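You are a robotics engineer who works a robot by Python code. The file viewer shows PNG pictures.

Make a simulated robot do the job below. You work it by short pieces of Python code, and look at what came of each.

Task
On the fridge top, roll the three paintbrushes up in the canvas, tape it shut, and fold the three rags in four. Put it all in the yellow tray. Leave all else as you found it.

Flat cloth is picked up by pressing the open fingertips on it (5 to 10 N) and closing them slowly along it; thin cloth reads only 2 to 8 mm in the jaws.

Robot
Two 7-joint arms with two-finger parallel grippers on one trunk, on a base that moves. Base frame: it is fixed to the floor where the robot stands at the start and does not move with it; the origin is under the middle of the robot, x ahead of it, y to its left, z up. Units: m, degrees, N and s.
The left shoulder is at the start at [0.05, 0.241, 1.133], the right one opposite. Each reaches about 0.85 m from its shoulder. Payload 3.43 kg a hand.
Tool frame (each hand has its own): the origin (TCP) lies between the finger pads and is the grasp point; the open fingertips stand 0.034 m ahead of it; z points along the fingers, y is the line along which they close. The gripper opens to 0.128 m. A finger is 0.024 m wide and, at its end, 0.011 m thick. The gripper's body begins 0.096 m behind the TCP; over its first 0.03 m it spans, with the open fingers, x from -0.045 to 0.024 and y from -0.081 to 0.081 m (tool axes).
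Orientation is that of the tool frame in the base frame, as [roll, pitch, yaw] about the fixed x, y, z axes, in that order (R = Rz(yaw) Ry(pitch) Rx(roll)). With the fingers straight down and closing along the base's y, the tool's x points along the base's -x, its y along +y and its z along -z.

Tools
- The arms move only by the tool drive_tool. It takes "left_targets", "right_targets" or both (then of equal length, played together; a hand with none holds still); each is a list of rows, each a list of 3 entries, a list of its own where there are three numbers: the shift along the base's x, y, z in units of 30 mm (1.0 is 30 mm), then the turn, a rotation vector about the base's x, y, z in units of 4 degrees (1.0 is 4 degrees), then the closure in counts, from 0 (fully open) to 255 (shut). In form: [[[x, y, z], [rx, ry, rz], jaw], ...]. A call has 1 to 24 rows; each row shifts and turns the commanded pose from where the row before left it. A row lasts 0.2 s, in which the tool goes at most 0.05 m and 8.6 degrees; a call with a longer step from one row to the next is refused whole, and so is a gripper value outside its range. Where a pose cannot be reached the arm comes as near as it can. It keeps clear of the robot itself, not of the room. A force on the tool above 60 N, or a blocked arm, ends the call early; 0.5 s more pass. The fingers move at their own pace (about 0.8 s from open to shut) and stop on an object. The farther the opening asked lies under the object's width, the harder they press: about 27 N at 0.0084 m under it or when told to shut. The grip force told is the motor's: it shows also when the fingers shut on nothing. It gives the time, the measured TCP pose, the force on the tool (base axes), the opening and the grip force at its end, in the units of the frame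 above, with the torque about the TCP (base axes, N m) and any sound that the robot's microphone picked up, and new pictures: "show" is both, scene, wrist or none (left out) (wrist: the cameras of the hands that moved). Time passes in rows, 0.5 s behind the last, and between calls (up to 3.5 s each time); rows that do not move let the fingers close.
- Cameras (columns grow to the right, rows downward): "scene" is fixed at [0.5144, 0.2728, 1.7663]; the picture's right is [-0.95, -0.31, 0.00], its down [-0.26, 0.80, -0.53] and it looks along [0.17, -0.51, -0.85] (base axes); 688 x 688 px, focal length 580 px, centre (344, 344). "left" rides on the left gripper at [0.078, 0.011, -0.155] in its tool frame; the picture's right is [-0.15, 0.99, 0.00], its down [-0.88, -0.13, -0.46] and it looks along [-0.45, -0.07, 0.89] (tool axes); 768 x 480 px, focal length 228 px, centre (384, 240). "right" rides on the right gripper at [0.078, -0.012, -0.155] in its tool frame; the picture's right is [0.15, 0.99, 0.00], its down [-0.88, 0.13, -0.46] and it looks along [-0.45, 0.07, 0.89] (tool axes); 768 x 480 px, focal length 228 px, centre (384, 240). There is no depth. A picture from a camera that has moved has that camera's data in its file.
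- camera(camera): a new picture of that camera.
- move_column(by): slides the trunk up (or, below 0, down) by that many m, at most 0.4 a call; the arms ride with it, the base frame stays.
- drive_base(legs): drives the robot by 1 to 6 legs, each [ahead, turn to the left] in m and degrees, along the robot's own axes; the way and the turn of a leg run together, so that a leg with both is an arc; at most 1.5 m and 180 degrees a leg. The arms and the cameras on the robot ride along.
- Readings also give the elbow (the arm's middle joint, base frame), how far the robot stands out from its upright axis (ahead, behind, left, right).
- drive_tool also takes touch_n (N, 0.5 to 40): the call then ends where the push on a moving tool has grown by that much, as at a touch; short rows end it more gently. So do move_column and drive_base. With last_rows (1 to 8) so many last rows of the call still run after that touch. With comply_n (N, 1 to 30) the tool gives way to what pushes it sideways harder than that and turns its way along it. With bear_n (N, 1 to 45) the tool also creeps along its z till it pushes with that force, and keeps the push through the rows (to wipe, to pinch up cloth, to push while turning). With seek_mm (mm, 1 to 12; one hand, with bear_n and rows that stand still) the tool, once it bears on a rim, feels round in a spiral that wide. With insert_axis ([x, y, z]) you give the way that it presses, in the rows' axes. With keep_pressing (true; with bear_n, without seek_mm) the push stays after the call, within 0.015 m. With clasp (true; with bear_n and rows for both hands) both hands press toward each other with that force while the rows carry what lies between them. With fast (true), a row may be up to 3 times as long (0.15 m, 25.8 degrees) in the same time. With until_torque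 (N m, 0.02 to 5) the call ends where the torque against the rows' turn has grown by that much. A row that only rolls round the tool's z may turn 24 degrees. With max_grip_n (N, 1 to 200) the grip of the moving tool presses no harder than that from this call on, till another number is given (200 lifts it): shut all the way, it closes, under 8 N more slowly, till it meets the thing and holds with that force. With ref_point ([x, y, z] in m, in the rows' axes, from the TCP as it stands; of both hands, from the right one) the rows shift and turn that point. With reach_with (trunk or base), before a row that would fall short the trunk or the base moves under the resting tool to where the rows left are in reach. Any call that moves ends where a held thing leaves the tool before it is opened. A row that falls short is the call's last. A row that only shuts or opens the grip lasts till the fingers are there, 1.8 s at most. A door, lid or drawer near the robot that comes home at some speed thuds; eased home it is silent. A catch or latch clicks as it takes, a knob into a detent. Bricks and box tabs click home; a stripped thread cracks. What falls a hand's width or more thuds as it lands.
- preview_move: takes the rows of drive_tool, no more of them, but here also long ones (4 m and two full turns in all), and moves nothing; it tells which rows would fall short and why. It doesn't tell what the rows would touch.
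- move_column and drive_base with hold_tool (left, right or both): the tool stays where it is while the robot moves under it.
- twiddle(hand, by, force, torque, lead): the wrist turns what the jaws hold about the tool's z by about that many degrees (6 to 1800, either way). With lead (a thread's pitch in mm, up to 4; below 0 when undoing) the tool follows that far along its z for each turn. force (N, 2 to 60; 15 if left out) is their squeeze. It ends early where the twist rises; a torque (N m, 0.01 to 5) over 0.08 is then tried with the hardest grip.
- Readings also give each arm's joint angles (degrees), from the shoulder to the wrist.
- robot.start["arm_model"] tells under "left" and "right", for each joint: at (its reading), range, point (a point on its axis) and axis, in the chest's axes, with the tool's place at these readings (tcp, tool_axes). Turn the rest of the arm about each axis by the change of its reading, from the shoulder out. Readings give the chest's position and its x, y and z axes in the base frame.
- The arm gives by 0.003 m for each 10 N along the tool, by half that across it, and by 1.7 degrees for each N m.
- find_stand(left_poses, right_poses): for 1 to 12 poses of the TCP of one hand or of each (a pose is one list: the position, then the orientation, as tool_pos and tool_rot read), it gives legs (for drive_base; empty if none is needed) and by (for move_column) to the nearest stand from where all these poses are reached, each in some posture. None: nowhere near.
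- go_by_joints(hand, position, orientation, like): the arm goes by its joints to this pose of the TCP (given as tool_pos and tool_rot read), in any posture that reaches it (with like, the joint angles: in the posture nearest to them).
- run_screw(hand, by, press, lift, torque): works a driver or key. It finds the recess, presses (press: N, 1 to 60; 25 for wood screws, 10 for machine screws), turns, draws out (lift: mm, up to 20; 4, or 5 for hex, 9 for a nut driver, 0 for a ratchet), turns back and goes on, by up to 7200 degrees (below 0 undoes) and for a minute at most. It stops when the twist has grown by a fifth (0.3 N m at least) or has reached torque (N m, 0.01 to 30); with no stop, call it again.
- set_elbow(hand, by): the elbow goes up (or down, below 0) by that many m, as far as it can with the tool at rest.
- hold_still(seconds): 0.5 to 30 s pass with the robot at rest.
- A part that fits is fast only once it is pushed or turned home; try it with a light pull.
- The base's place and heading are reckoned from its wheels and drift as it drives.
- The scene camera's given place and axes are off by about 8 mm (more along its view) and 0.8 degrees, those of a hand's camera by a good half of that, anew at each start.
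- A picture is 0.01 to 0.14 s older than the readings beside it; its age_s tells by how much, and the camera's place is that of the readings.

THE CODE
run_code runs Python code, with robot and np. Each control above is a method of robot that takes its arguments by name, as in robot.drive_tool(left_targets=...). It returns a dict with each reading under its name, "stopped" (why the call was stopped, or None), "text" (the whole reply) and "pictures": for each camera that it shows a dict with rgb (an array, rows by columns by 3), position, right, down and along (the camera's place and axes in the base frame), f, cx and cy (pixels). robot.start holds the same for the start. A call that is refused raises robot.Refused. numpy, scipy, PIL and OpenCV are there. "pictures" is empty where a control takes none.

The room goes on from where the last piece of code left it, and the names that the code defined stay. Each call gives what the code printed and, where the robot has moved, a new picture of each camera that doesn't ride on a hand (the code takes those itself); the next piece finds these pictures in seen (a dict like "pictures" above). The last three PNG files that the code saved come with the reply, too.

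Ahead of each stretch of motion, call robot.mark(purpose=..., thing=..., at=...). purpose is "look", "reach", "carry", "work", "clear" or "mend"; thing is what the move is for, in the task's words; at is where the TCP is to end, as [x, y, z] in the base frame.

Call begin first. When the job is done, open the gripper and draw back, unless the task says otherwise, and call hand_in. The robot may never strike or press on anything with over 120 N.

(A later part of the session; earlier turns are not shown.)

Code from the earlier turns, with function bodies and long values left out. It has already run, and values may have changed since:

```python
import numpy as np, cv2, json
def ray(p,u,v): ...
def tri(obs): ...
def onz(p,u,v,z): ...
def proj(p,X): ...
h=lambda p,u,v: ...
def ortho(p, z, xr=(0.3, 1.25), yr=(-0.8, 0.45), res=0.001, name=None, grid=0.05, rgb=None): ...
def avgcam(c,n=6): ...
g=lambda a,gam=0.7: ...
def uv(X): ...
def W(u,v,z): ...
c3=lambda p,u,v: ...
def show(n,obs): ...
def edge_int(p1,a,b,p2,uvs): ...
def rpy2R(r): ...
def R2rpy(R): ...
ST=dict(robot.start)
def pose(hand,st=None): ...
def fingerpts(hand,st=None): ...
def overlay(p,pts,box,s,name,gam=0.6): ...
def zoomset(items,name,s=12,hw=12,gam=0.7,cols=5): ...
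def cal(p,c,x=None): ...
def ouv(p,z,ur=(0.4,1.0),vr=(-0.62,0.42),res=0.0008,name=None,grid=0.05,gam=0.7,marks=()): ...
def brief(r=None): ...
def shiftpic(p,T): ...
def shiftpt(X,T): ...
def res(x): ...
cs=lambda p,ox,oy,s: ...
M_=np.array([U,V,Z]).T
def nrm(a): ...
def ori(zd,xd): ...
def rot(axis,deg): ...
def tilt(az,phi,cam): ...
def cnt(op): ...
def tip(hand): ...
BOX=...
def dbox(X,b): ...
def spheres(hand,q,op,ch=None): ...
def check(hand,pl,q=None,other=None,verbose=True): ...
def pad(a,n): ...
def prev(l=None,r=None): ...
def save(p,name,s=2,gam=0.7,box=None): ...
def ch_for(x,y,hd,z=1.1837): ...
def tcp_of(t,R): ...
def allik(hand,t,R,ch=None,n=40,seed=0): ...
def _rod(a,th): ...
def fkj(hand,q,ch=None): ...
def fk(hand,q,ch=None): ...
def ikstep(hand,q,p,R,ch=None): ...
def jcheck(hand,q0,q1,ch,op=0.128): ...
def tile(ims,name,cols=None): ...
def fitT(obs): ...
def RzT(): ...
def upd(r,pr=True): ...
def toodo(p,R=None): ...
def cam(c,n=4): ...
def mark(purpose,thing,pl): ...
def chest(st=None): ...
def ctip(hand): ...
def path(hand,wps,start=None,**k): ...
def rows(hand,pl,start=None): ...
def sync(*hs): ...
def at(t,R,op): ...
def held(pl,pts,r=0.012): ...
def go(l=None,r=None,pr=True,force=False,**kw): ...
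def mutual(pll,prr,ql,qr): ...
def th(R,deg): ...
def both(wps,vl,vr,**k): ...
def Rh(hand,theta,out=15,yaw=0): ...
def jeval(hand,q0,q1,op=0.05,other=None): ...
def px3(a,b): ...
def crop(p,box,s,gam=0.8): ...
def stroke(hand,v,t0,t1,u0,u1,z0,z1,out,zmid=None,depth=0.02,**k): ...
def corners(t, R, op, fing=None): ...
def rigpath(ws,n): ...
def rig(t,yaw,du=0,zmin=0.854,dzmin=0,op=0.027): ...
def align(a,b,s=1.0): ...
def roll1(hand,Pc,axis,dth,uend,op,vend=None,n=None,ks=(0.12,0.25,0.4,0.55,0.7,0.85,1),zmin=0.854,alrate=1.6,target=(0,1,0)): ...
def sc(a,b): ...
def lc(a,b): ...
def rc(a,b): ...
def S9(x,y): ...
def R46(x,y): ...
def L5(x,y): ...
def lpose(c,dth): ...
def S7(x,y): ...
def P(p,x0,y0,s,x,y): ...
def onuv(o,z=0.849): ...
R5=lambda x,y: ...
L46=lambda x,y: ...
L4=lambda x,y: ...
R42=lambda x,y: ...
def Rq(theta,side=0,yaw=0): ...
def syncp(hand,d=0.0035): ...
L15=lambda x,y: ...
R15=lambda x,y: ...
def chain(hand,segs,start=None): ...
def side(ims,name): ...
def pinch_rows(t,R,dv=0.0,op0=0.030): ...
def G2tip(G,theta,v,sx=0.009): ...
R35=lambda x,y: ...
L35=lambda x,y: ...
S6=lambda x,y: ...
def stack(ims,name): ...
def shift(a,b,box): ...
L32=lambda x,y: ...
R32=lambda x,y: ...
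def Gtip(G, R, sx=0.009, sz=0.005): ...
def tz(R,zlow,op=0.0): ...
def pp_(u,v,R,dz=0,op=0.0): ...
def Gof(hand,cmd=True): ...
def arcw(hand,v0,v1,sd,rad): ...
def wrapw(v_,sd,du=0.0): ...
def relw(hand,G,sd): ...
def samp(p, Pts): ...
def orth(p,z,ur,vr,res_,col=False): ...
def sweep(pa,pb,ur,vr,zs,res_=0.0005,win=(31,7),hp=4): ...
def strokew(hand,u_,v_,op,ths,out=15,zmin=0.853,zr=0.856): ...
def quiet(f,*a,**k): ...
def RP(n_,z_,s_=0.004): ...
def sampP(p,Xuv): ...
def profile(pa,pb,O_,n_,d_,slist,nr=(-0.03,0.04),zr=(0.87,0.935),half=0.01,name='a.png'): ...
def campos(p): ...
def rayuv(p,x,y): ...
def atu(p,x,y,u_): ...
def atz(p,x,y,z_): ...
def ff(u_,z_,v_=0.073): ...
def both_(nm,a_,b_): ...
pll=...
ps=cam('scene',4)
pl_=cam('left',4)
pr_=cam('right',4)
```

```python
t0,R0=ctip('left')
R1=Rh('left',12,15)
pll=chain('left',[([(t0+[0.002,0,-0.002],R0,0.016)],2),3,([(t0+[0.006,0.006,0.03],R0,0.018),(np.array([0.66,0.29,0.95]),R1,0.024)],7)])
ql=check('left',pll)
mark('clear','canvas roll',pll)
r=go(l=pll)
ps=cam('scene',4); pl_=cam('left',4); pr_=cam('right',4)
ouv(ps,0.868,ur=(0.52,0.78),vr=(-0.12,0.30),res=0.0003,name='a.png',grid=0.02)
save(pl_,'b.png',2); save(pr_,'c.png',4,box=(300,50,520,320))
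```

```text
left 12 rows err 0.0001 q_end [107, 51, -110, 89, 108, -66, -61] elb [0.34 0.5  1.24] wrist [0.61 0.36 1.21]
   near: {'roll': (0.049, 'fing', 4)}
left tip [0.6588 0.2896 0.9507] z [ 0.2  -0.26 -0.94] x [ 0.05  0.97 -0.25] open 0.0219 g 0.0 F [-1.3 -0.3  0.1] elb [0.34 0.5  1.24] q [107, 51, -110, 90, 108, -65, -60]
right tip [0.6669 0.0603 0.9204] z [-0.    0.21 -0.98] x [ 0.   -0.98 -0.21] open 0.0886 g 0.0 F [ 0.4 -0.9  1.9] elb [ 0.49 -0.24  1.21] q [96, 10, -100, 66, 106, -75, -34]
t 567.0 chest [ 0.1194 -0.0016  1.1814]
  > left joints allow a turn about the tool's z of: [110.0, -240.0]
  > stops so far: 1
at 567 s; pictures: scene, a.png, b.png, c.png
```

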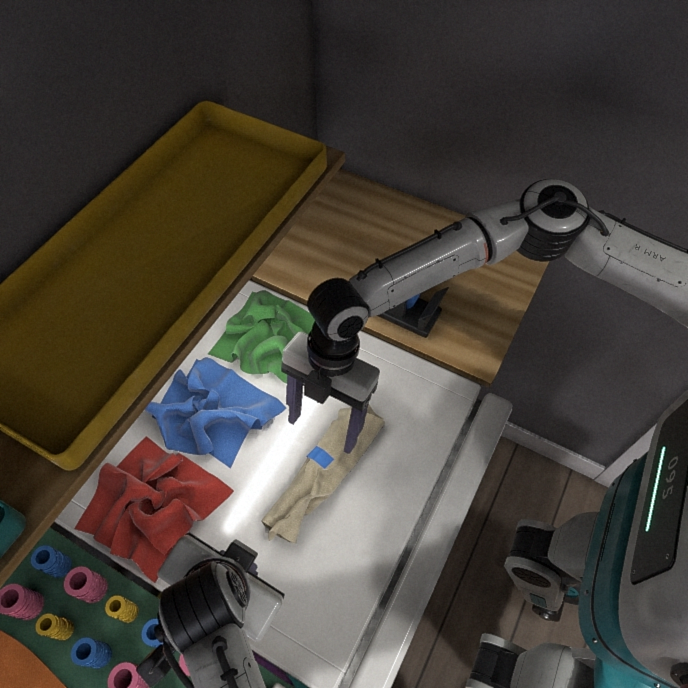

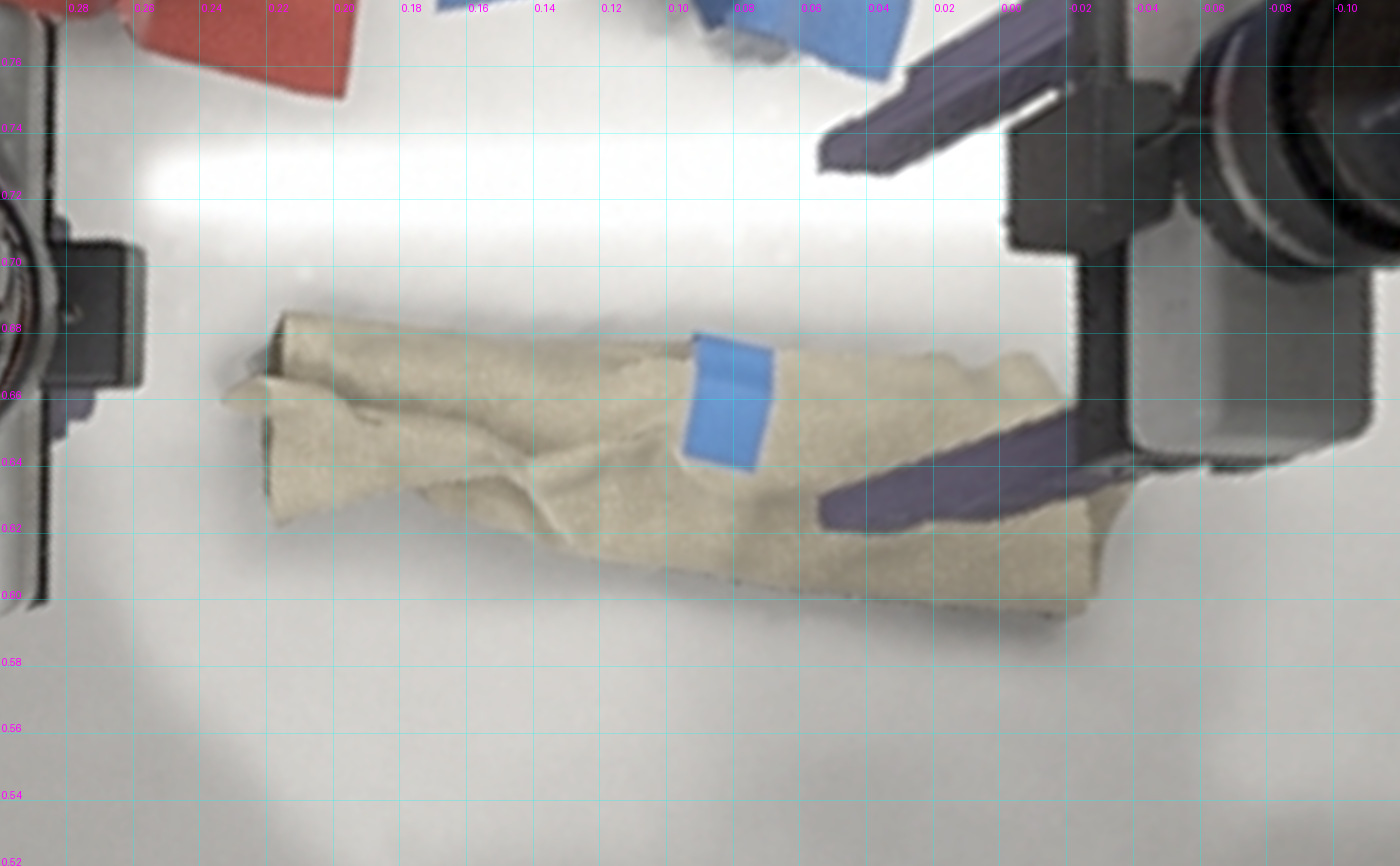

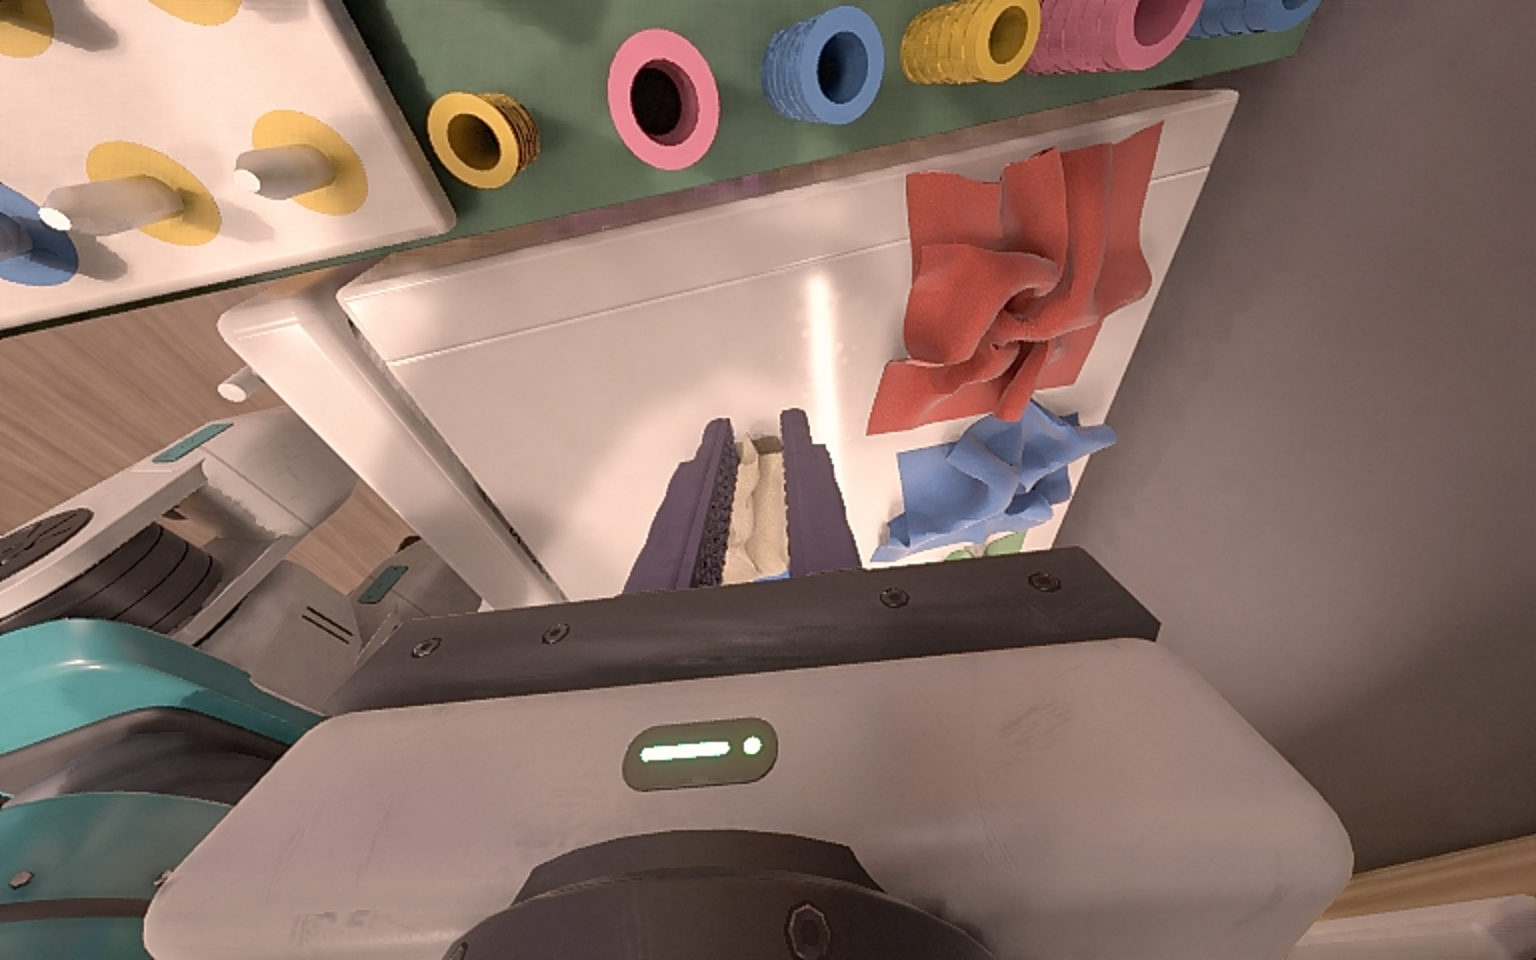

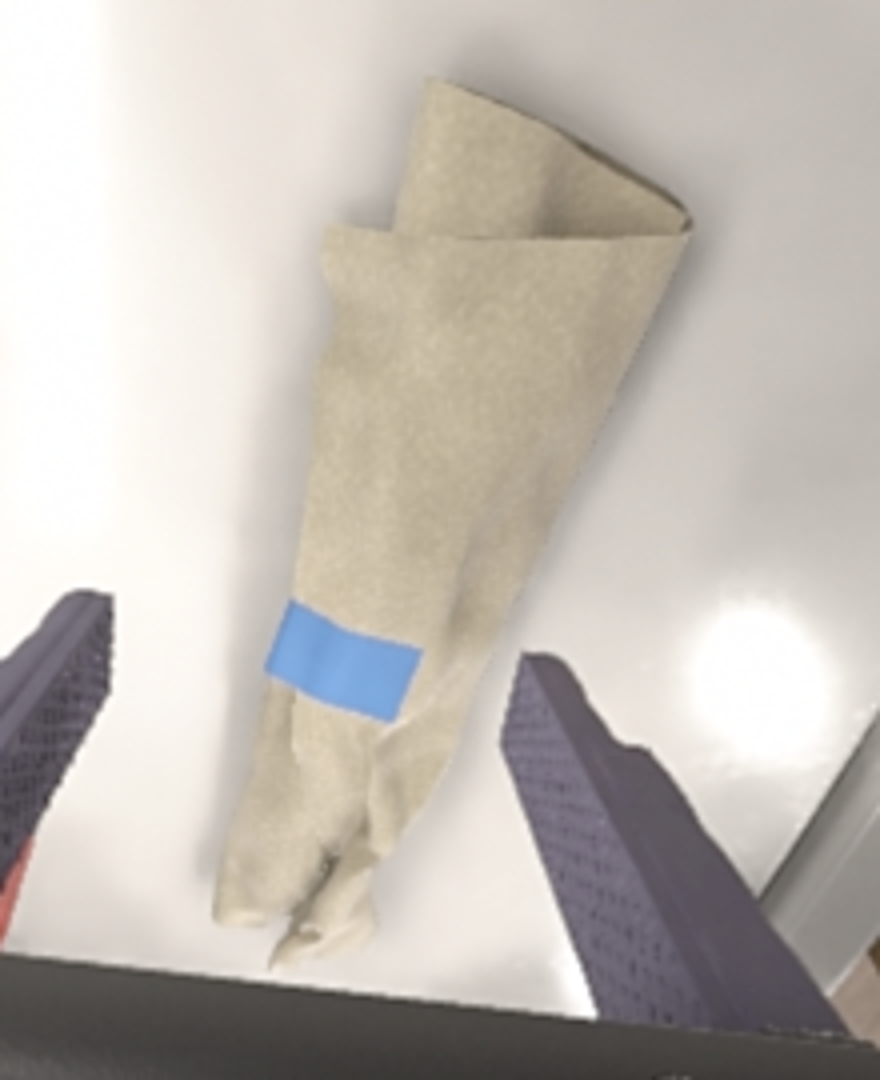

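```python
print(ST.keys())
BOX.pop('tape',None)
Rr=Rh('right',0,5,yaw=-4); Rl=Rh('left',0,15,yaw=-4)
tr=np.array([0.643,0.070,0.854]); tl=np.array([0.655,0.188,0.856])
print(tz(Rr,0.852,0.09),tz(Rl,0.852,0.07))
prr=path('right',[(tr+[0,0,0.045],Rr,0.100)],n=7); pll=path('left',[(tl+[0,0.004,0.045],Rl,0.078)],n=7)
qr=check('right',prr); ql=check('left',pll); mutual(pll,prr,ql,qr)
# final poses in tray with trunk up 0.045
for th_,ut in ((35,0.89),(40,0.895),(45,0.905)):
    Q=rot([0,1,0],-th_)@rot([0,0,1],4); Qu=M_.T@Q@M_
    tr2=np.array([ut,-0.078,1.203-0.045]); tl2=tr2+Qu@(tl-tr)
    a=path('right',[(np.array([0.66,0.0,1.2]),Q@Rr,0.045),(tr2,Q@Rr,0.045)],n=20); b=path('left',[(np.array([0.66,0.0,1.2])+Qu@(tl-tr),Q@Rl,0.035),(tl2,Q@Rl,0.035)],n=20)
    print(th_,tl2); qa=check('right',a); qb=check('left',b); mutual(b[-3:],a[-3:],qb[-3:],qa[-3:])
im=ouv(ps,1.18,ur=(0.76,1.08),vr=(-0.3,0.4),res=0.0005,name='a.png',grid=0.05)
ouv(ps,1.218,ur=(0.76,1.08),vr=(-0.3,0.4),res=0.0005,name='b.png',grid=0.05)
```

```text
dict_keys(['stopped', 'text', 'clock', 'left_tool_pos', 'left_tool_rot', 'left_force', 'left_moment', 'left_opening', 'left_grasp_force', 'left_joint angles', 'left_elbow', 'right_tool_pos', 'right_tool_rot', 'right_force', 'right_moment', 'right_opening', 'right_grasp_force', 'right_joint angles', 'right_elbow', 'trunk travel left (down, up)', 'robot x, y, heading', 'stands out', 'chest position', 'chest axes', 'pictures', 'arm_model', 'stops so far', 'stopped in leg 1', "right joints allow a turn about the tool's z of", "left joints allow a turn about the tool's z of", 'stopped in row 5 (right hand)', 'left_mean force', 'right_mean force', 'right hand out of reach, approached as far as the arm can', 'stopped in row 7 (right hand)', 'stopped in row 9 (left hand)',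 'stopped in row 12 (right hand)', 'right_still pressing with'])
0.8530458689129718 0.8551058285412302
right 7 rows err 0.0001 q_end [97, 5, -104, 67, 103, -76, -23] elb [ 0.49 -0.21  1.21] wrist [0.64 0.05 1.17]
   near: {}
left 7 rows err 0.0001 q_end [99, 32, -109, 76, 115, -70, -60] elb [0.42 0.43 1.22] wrist [0.66 0.26 1.16]
   near: {}
   mutual (0.079, 'body', 'body', 6)
35 [0.89191607 0.04054964 1.1617832 ]
right 20 rows err 0.0002 q_end [111, 7, -98, 30, 94, -72, -64] elb [ 0.47 -0.22  1.29] wrist [ 0.74 -0.1   1.38]
   near: {'shelf': (0.002, 'fing', 19), 'traywall': (-0.017, 'fing', 18)}
left 20 rows err 0.0272 q_end [109, -11, -97, 12, 108, -67, -74] elb [0.44 0.2  1.27] wrist [0.72 0.12 1.36]
   near: {'shelf': (-0.007, 'fing', 19), 'traywall': (-0.016, 'fing', 19)}
   mutual (0.071, 'body', 'body', 0)
40 [0.89657905 0.04054964 1.1619358 ]
right 20 rows err 0.0002 q_end [112, 13, -99, 43, 90, -66, -56] elb [ 0.47 -0.25  1.29] wrist [ 0.72 -0.1   1.36]
   near: {'shelf': (-0.004, 'fing', 19), 'traywall': (-0.018, 'fing', 18)}
left 20 rows err 0.0114 q_end [108, -10, -97, 14, 105, -62, -73] elb [0.44 0.2  1.27] wrist [0.72 0.11 1.35]
   near: {'shelf': (-0.005, 'fing', 19), 'traywall': (-0.011, 'fing', 18)}
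   mutual (0.071, 'body', 'body', 0)
45 [0.90623002 0.04054964 1.16205844]
right 20 rows err 0.0001 q_end [112, 15, -101, 50, 85, -61, -51] elb [ 0.47 -0.26  1.29] wrist [ 0.71 -0.1   1.35]
   near: {'shelf': (-0.009, 'fing', 19), 'traywall': (-0.01, 'fing', 18)}
left 20 rows err 0.0002 q_end [107, -13, -96, 9, 103, -58, -76] elb [0.44 0.19 1.27] wrist [0.72 0.11 1.35]
   near: {'shelf': (-0.003, 'fing', 19), 'traywall': (-0.012, 'fing', 19)}
   mutual (0.071, 'body', 'body', 0)
at 567 s; pictures: a.png, b.png
```

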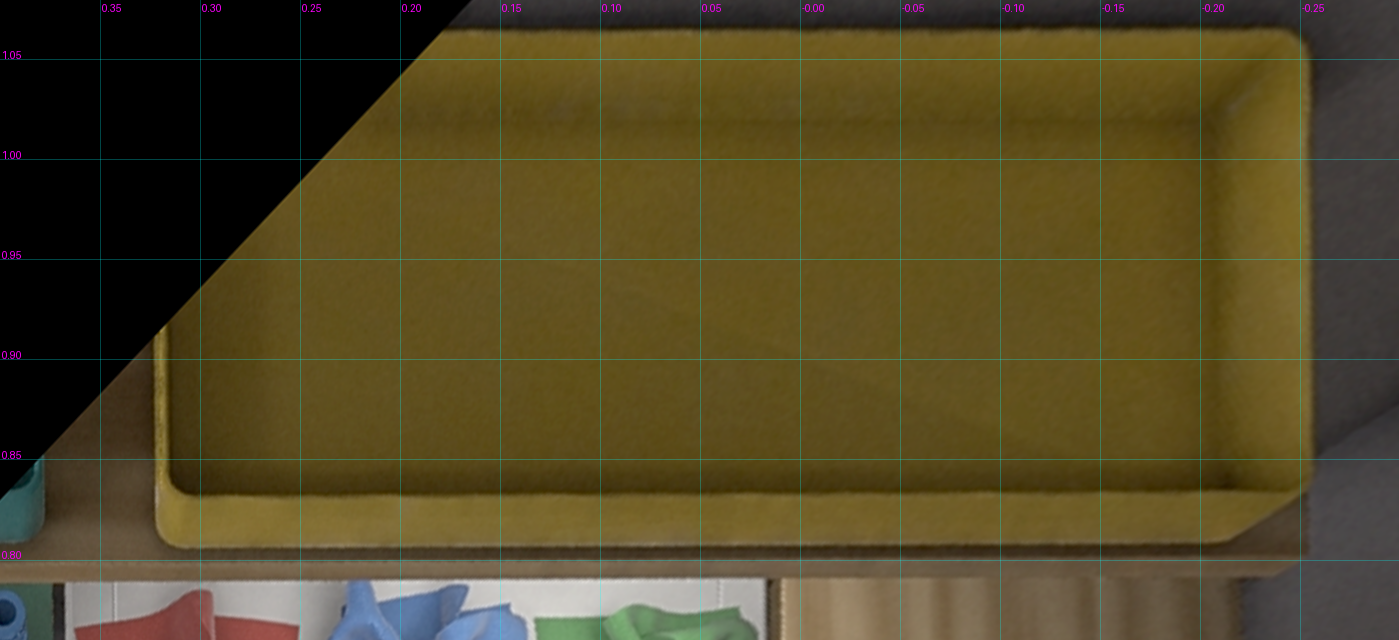

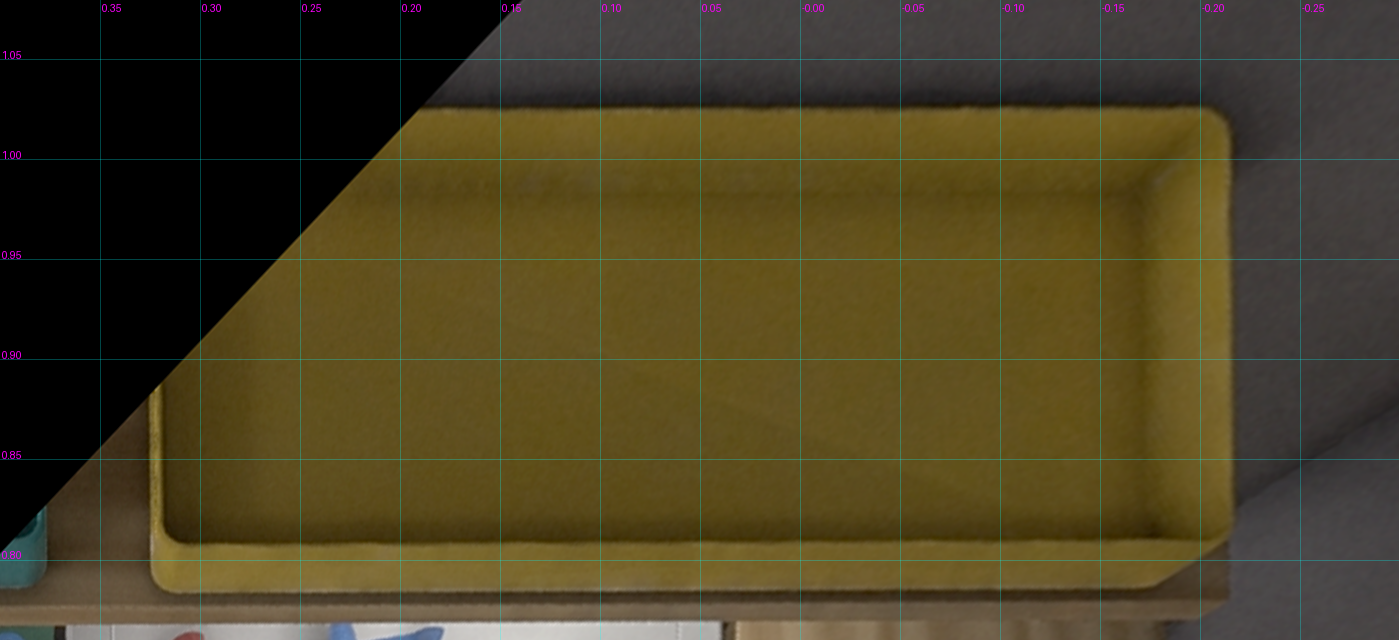

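```python
Rr=Rh('right',0,2,yaw=-4); Rl=Rh('left',12,14,yaw=-4)
tr=np.array([0.643,0.070,0.853]); tl=np.array([0.655,0.188,0.863])
print(tz(Rr,0.852,0.09),tz(Rl,0.852,0.07),tz(Rl,0.852,0.035))
prr=path('right',[(tr+[0,0,0.045],Rr,0.100)],n=7); pll=path('left',[(tl+[-0.006,0.008,0.045],Rl,0.078)],n=7)
qr=check('right',prr); ql=check('left',pll); mutual(pll,prr,ql,qr)
mark('reach','canvas roll',prr)
r=go(l=pll,r=prr)
ps=cam('scene',4); pl_=cam('left',4); pr_=cam('right',4)
a=ouv(pr_,0.865,ur=(0.56,0.73),vr=(-0.08,0.26),res=0.0003,grid=0.02); b=ouv(pl_,0.865,ur=(0.56,0.73),vr=(-0.08,0.26),res=0.0003,grid=0.02)
stack([a,b],'a.png')
save(pl_,'b.png',4,box=(250,110,520,340)); save(pr_,'c.png',4,box=(270,30,530,330))
```

```text
0.85241879396043 0.8644035616385664 0.8607651070492556
right 7 rows err 0.0002 q_end [97, 3, -104, 64, 103, -79, -23] elb [ 0.49 -0.19  1.21] wrist [0.64 0.06 1.17]
   near: {}
left 7 rows err 0.0001 q_end [103, 41, -112, 94, 102, -58, -50] elb [0.38 0.46 1.23] wrist [0.6  0.26 1.16]
   near: {}
   mutual (0.078, 'body', 'body', 6)
left tip [0.6484 0.1963 0.9085] z [ 0.19 -0.26 -0.95] x [ 0.12  0.96 -0.24] open 0.0778 g 0.0 F [-0.9  2.   1.9] elb [0.38 0.47 1.23] q [103, 41, -111, 94, 102, -58, -49]
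right tip [0.6424 0.07   0.8983] z [-0.    0.04 -1.  ] x [-0.07 -1.   -0.03] open 0.1006 g 0.1 F [ 0.8 -0.3  2. ] elb [ 0.49 -0.19  1.21] q [96, 3, -104, 64, 103, -79, -23]
t 568.9 chest [ 0.1193 -0.0015  1.1814]
  > left joints allow a turn about the tool's z of: [120.0, -230.0]
  > right joints allow a turn about the tool's z of: [200.0, -150.0]
  > stops so far: 1
at 569 s; pictures: scene, a.png, b.png, c.png
```

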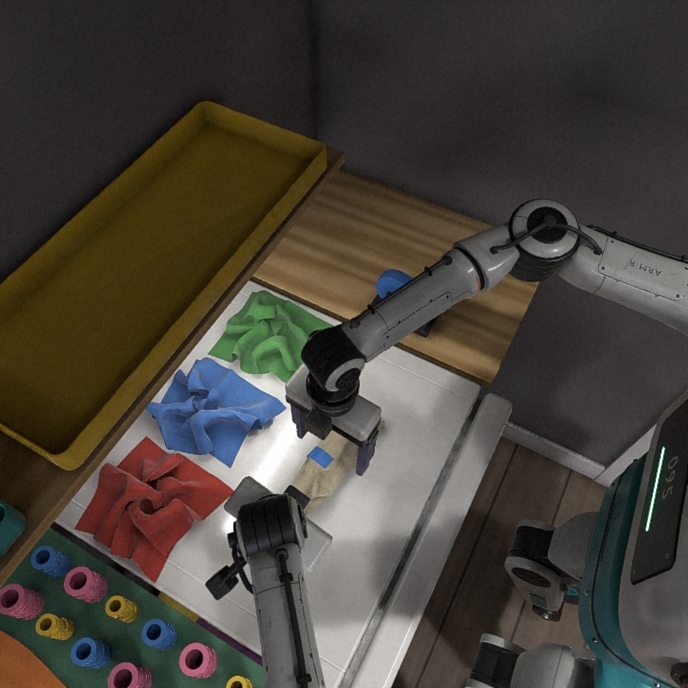

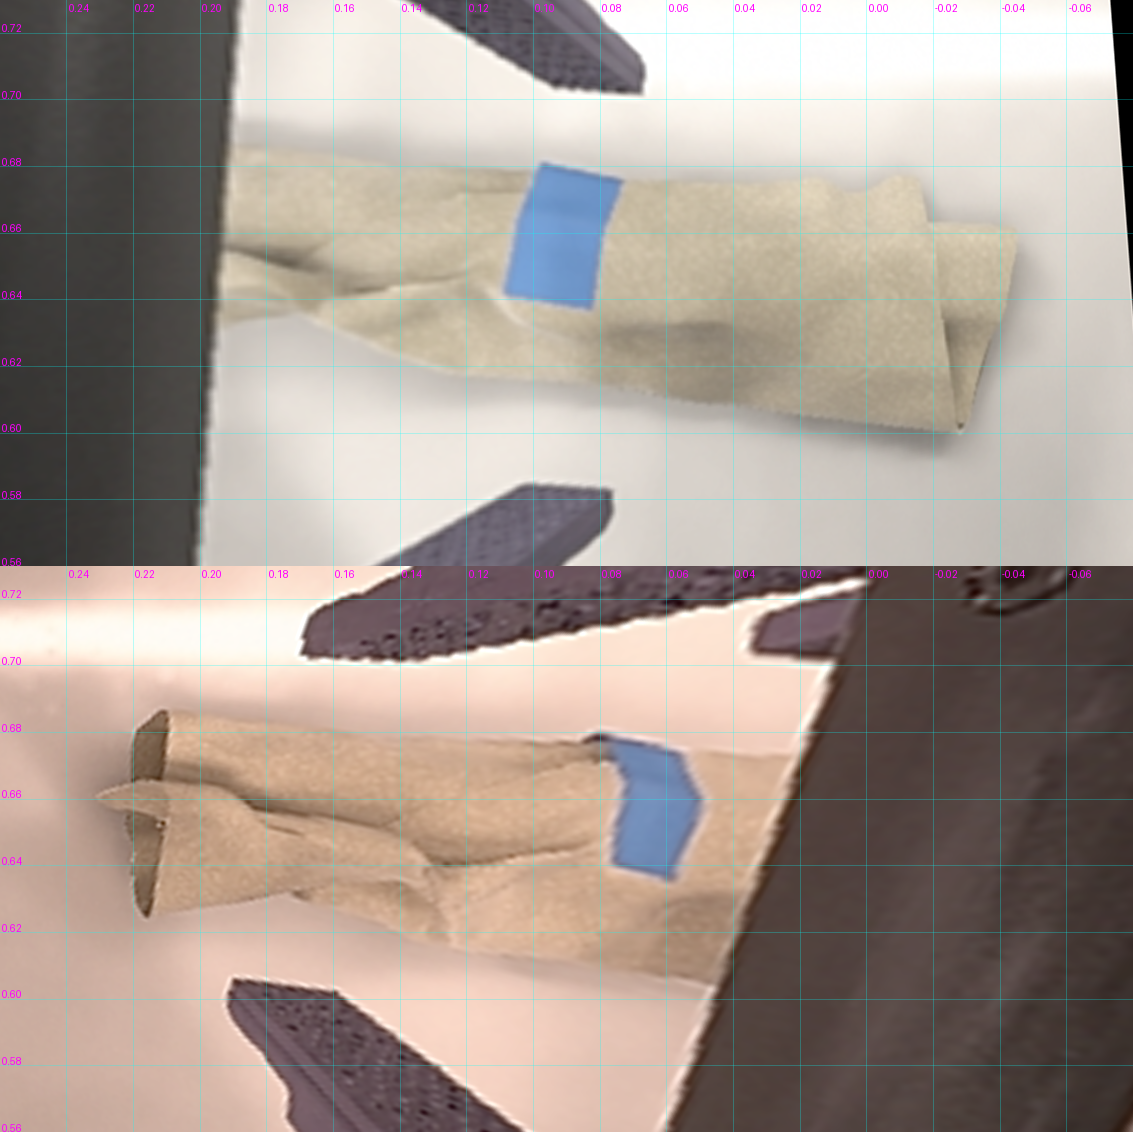

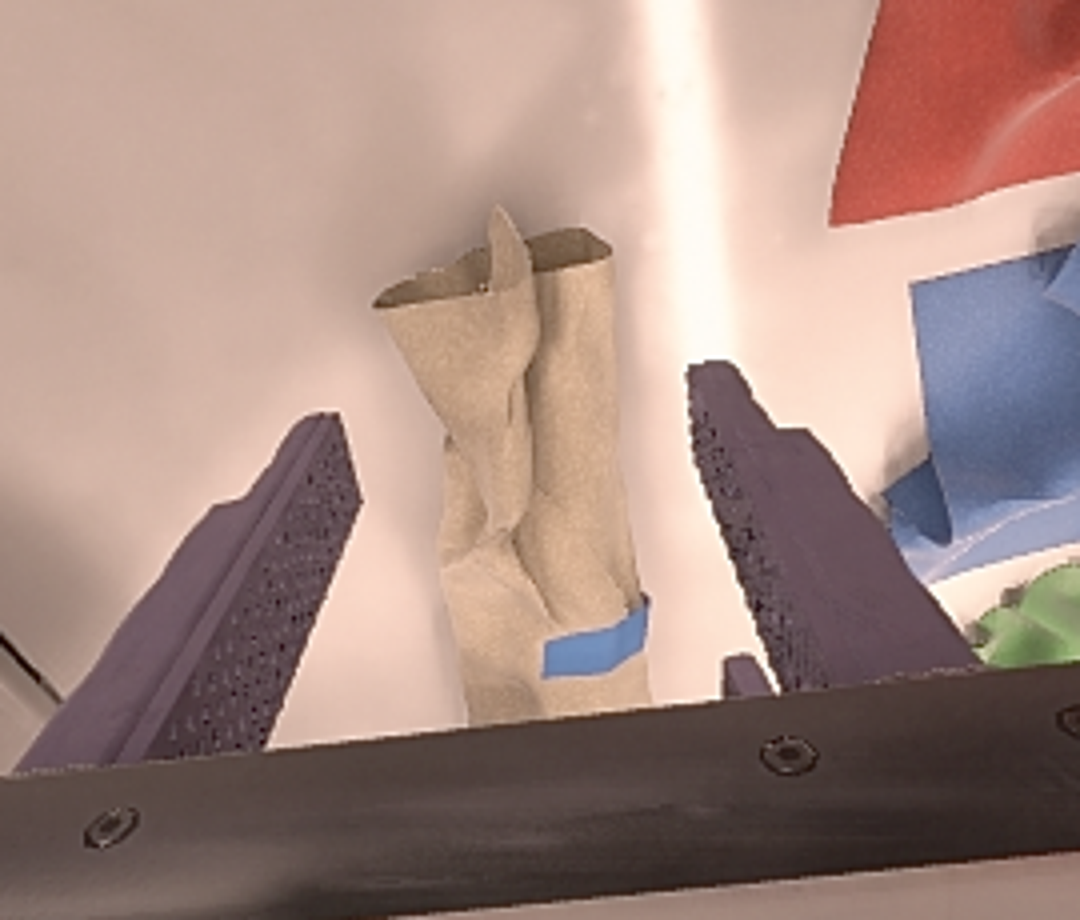

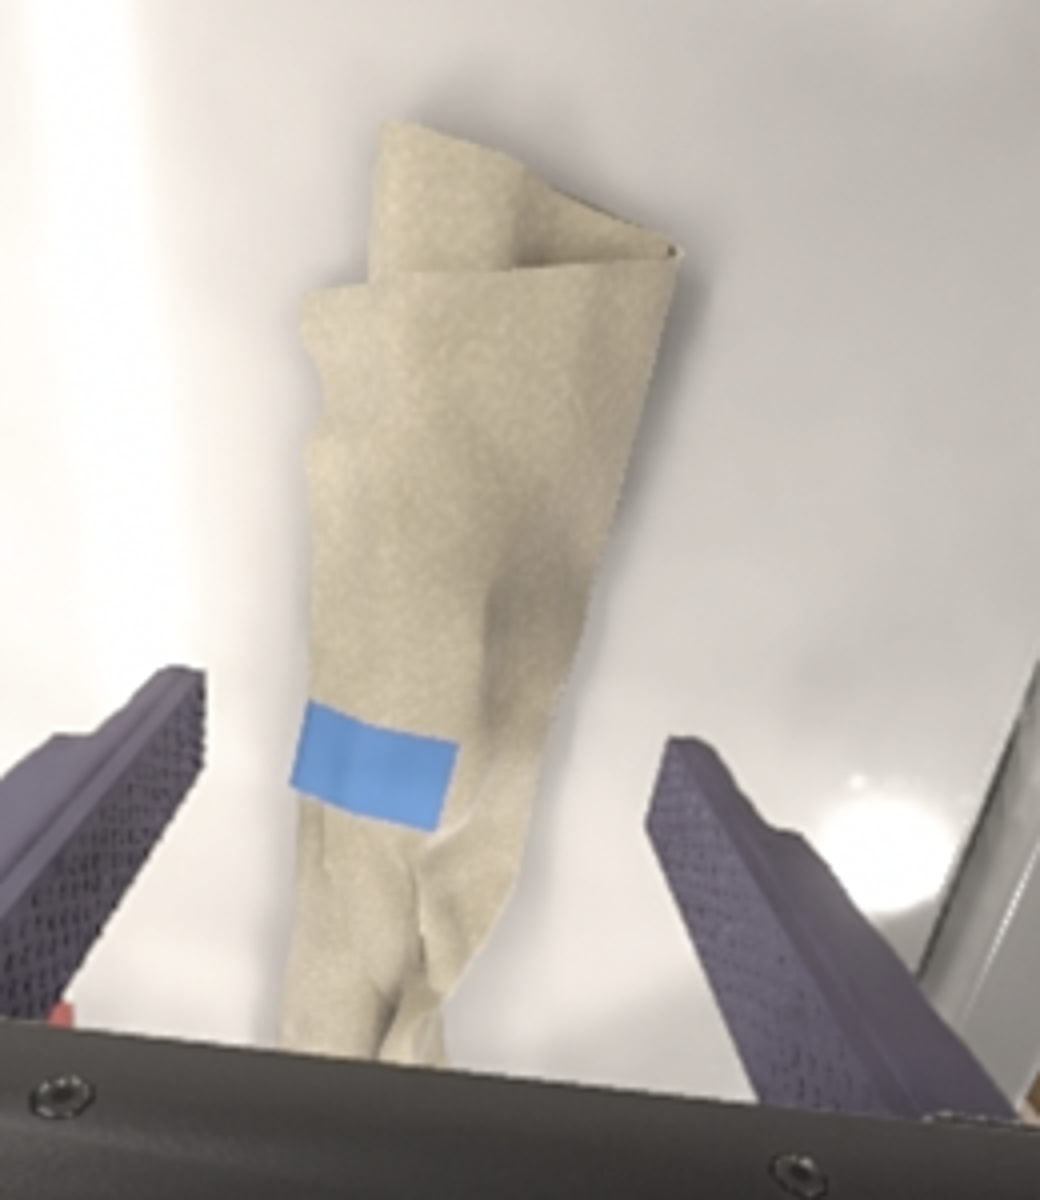

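```python
tr=np.array([0.649,0.068,0.8545]); tl=np.array([0.660,0.188,0.8655])
prr=chain('right',[([(tr,Rr,0.098)],5),1]); pll=chain('left',[([(tl,Rl,0.078)],5),1])
mark('reach','canvas roll',prr)
r=go(l=pll,r=prr,touch_n=8)
print(r['stopped'])
pl_=cam('left',4); pr_=cam('right',4)
save(pl_,'b.png',4,box=(250,110,520,340)); save(pr_,'c.png',4,box=(270,30,530,330))
```

```text
left tip [0.6585 0.1885 0.8661] z [ 0.19 -0.26 -0.95] x [ 0.12  0.96 -0.24] open 0.0778 g 0.2 F [-0.6  0.5  1. ] elb [0.4  0.45 1.21] q [99, 38, -114, 90, 100, -54, -50]
right tip [0.6484 0.0682 0.8545] z [-0.    0.04 -1.  ] x [-0.07 -1.   -0.04] open 0.0976 g 0.1 F [ 0.4 -0.5  1.1] elb [ 0.49 -0.19  1.18] q [92, 2, -105, 61, 100, -76, -25]
t 571.3 chest [ 0.1192 -0.0015  1.1811]
  > left joints allow a turn about the tool's z of: [120.0, -230.0]
  > right joints allow a turn about the tool's z of: [200.0, -140.0]
  > stops so far: 1
None
at 571 s; pictures: scene, b.png, c.png
```

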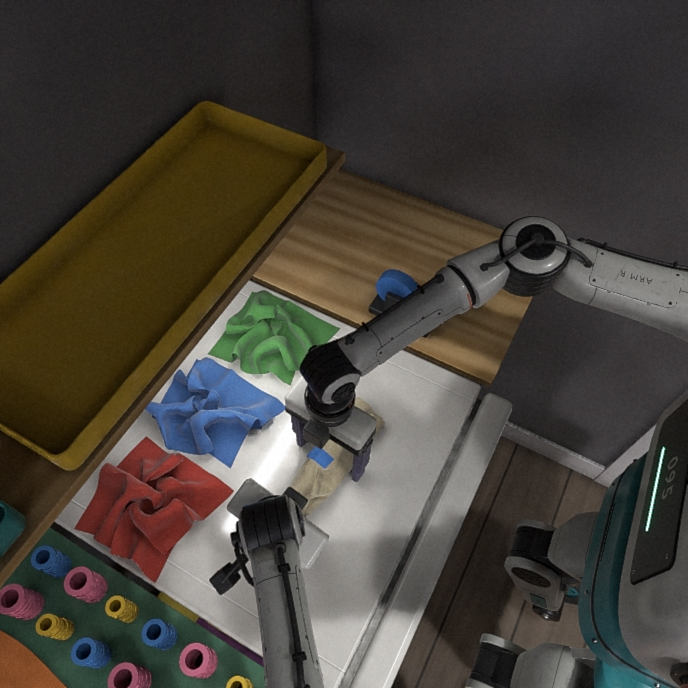

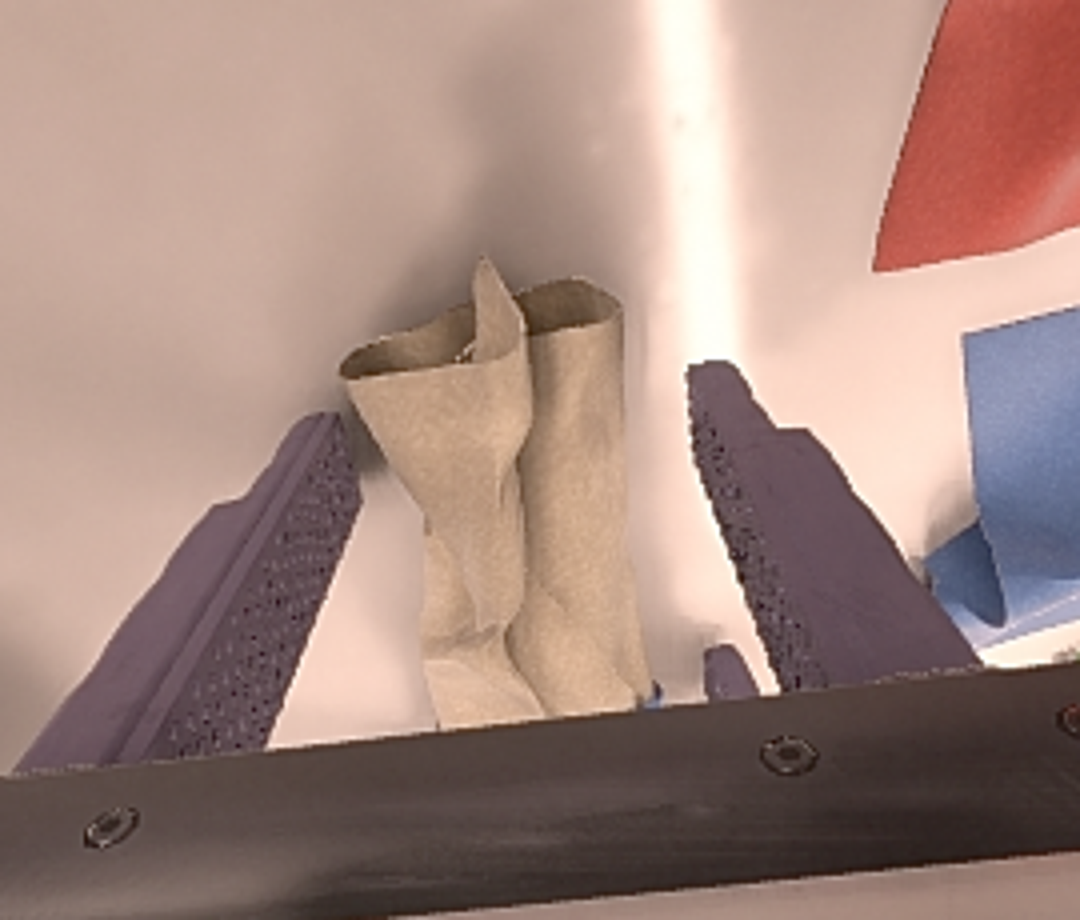

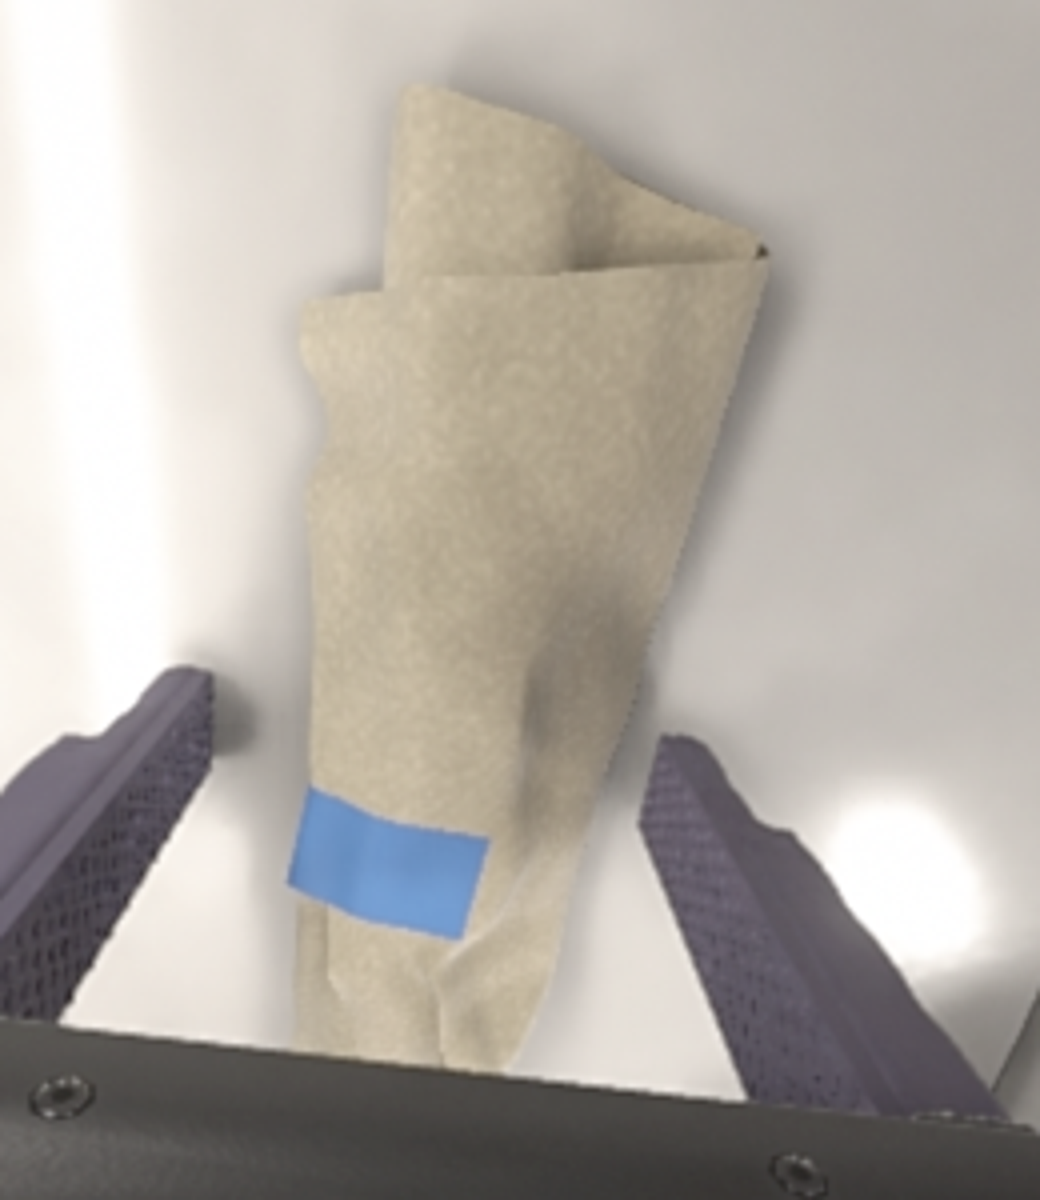

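```python
tr=np.array([0.651,0.068,0.8528]); tl=np.array([0.665,0.188,0.8602])
prr=chain('right',[([(tr,Rr,0.05)],5),([(tr,Rr,0.018)],4),3]); pll=chain('left',[([(tl,Rl,0.036)],5),([(tl,Rl,0.018)],4),3])
mark('reach','canvas roll',prr)
r=go(l=pll,r=prr,max_grip_n=7.5)
print(r['stopped'])
pl_=cam('left',4); pr_=cam('right',4)
save(pl_,'b.png',4,box=(250,110,520,340)); save(pr_,'c.png',4,box=(270,30,530,330))
```

```text
left tip [0.6635 0.1881 0.8624] z [ 0.19 -0.26 -0.95] x [ 0.12  0.96 -0.24] open 0.0181 g 1.2 F [-1.3  0.3  3.8] elb [0.4  0.45 1.21] q [98, 37, -113, 89, 100, -54, -51]
right tip [0.6505 0.0683 0.8531] z [-0.    0.03 -1.  ] x [-0.07 -1.   -0.03] open 0.0291 g 7.3 F [-0.6 -0.7  2.3] elb [ 0.49 -0.19  1.18] q [92, 1, -106, 60, 100, -76, -26]
t 582.0 chest [ 0.119  -0.0016  1.1811]
  > left joints allow a turn about the tool's z of: [120.0, -240.0]
  > right joints allow a turn about the tool's z of: [200.0, -140.0]
  > stops so far: 1
None
at 582 s; pictures: scene, b.png, c.png
```

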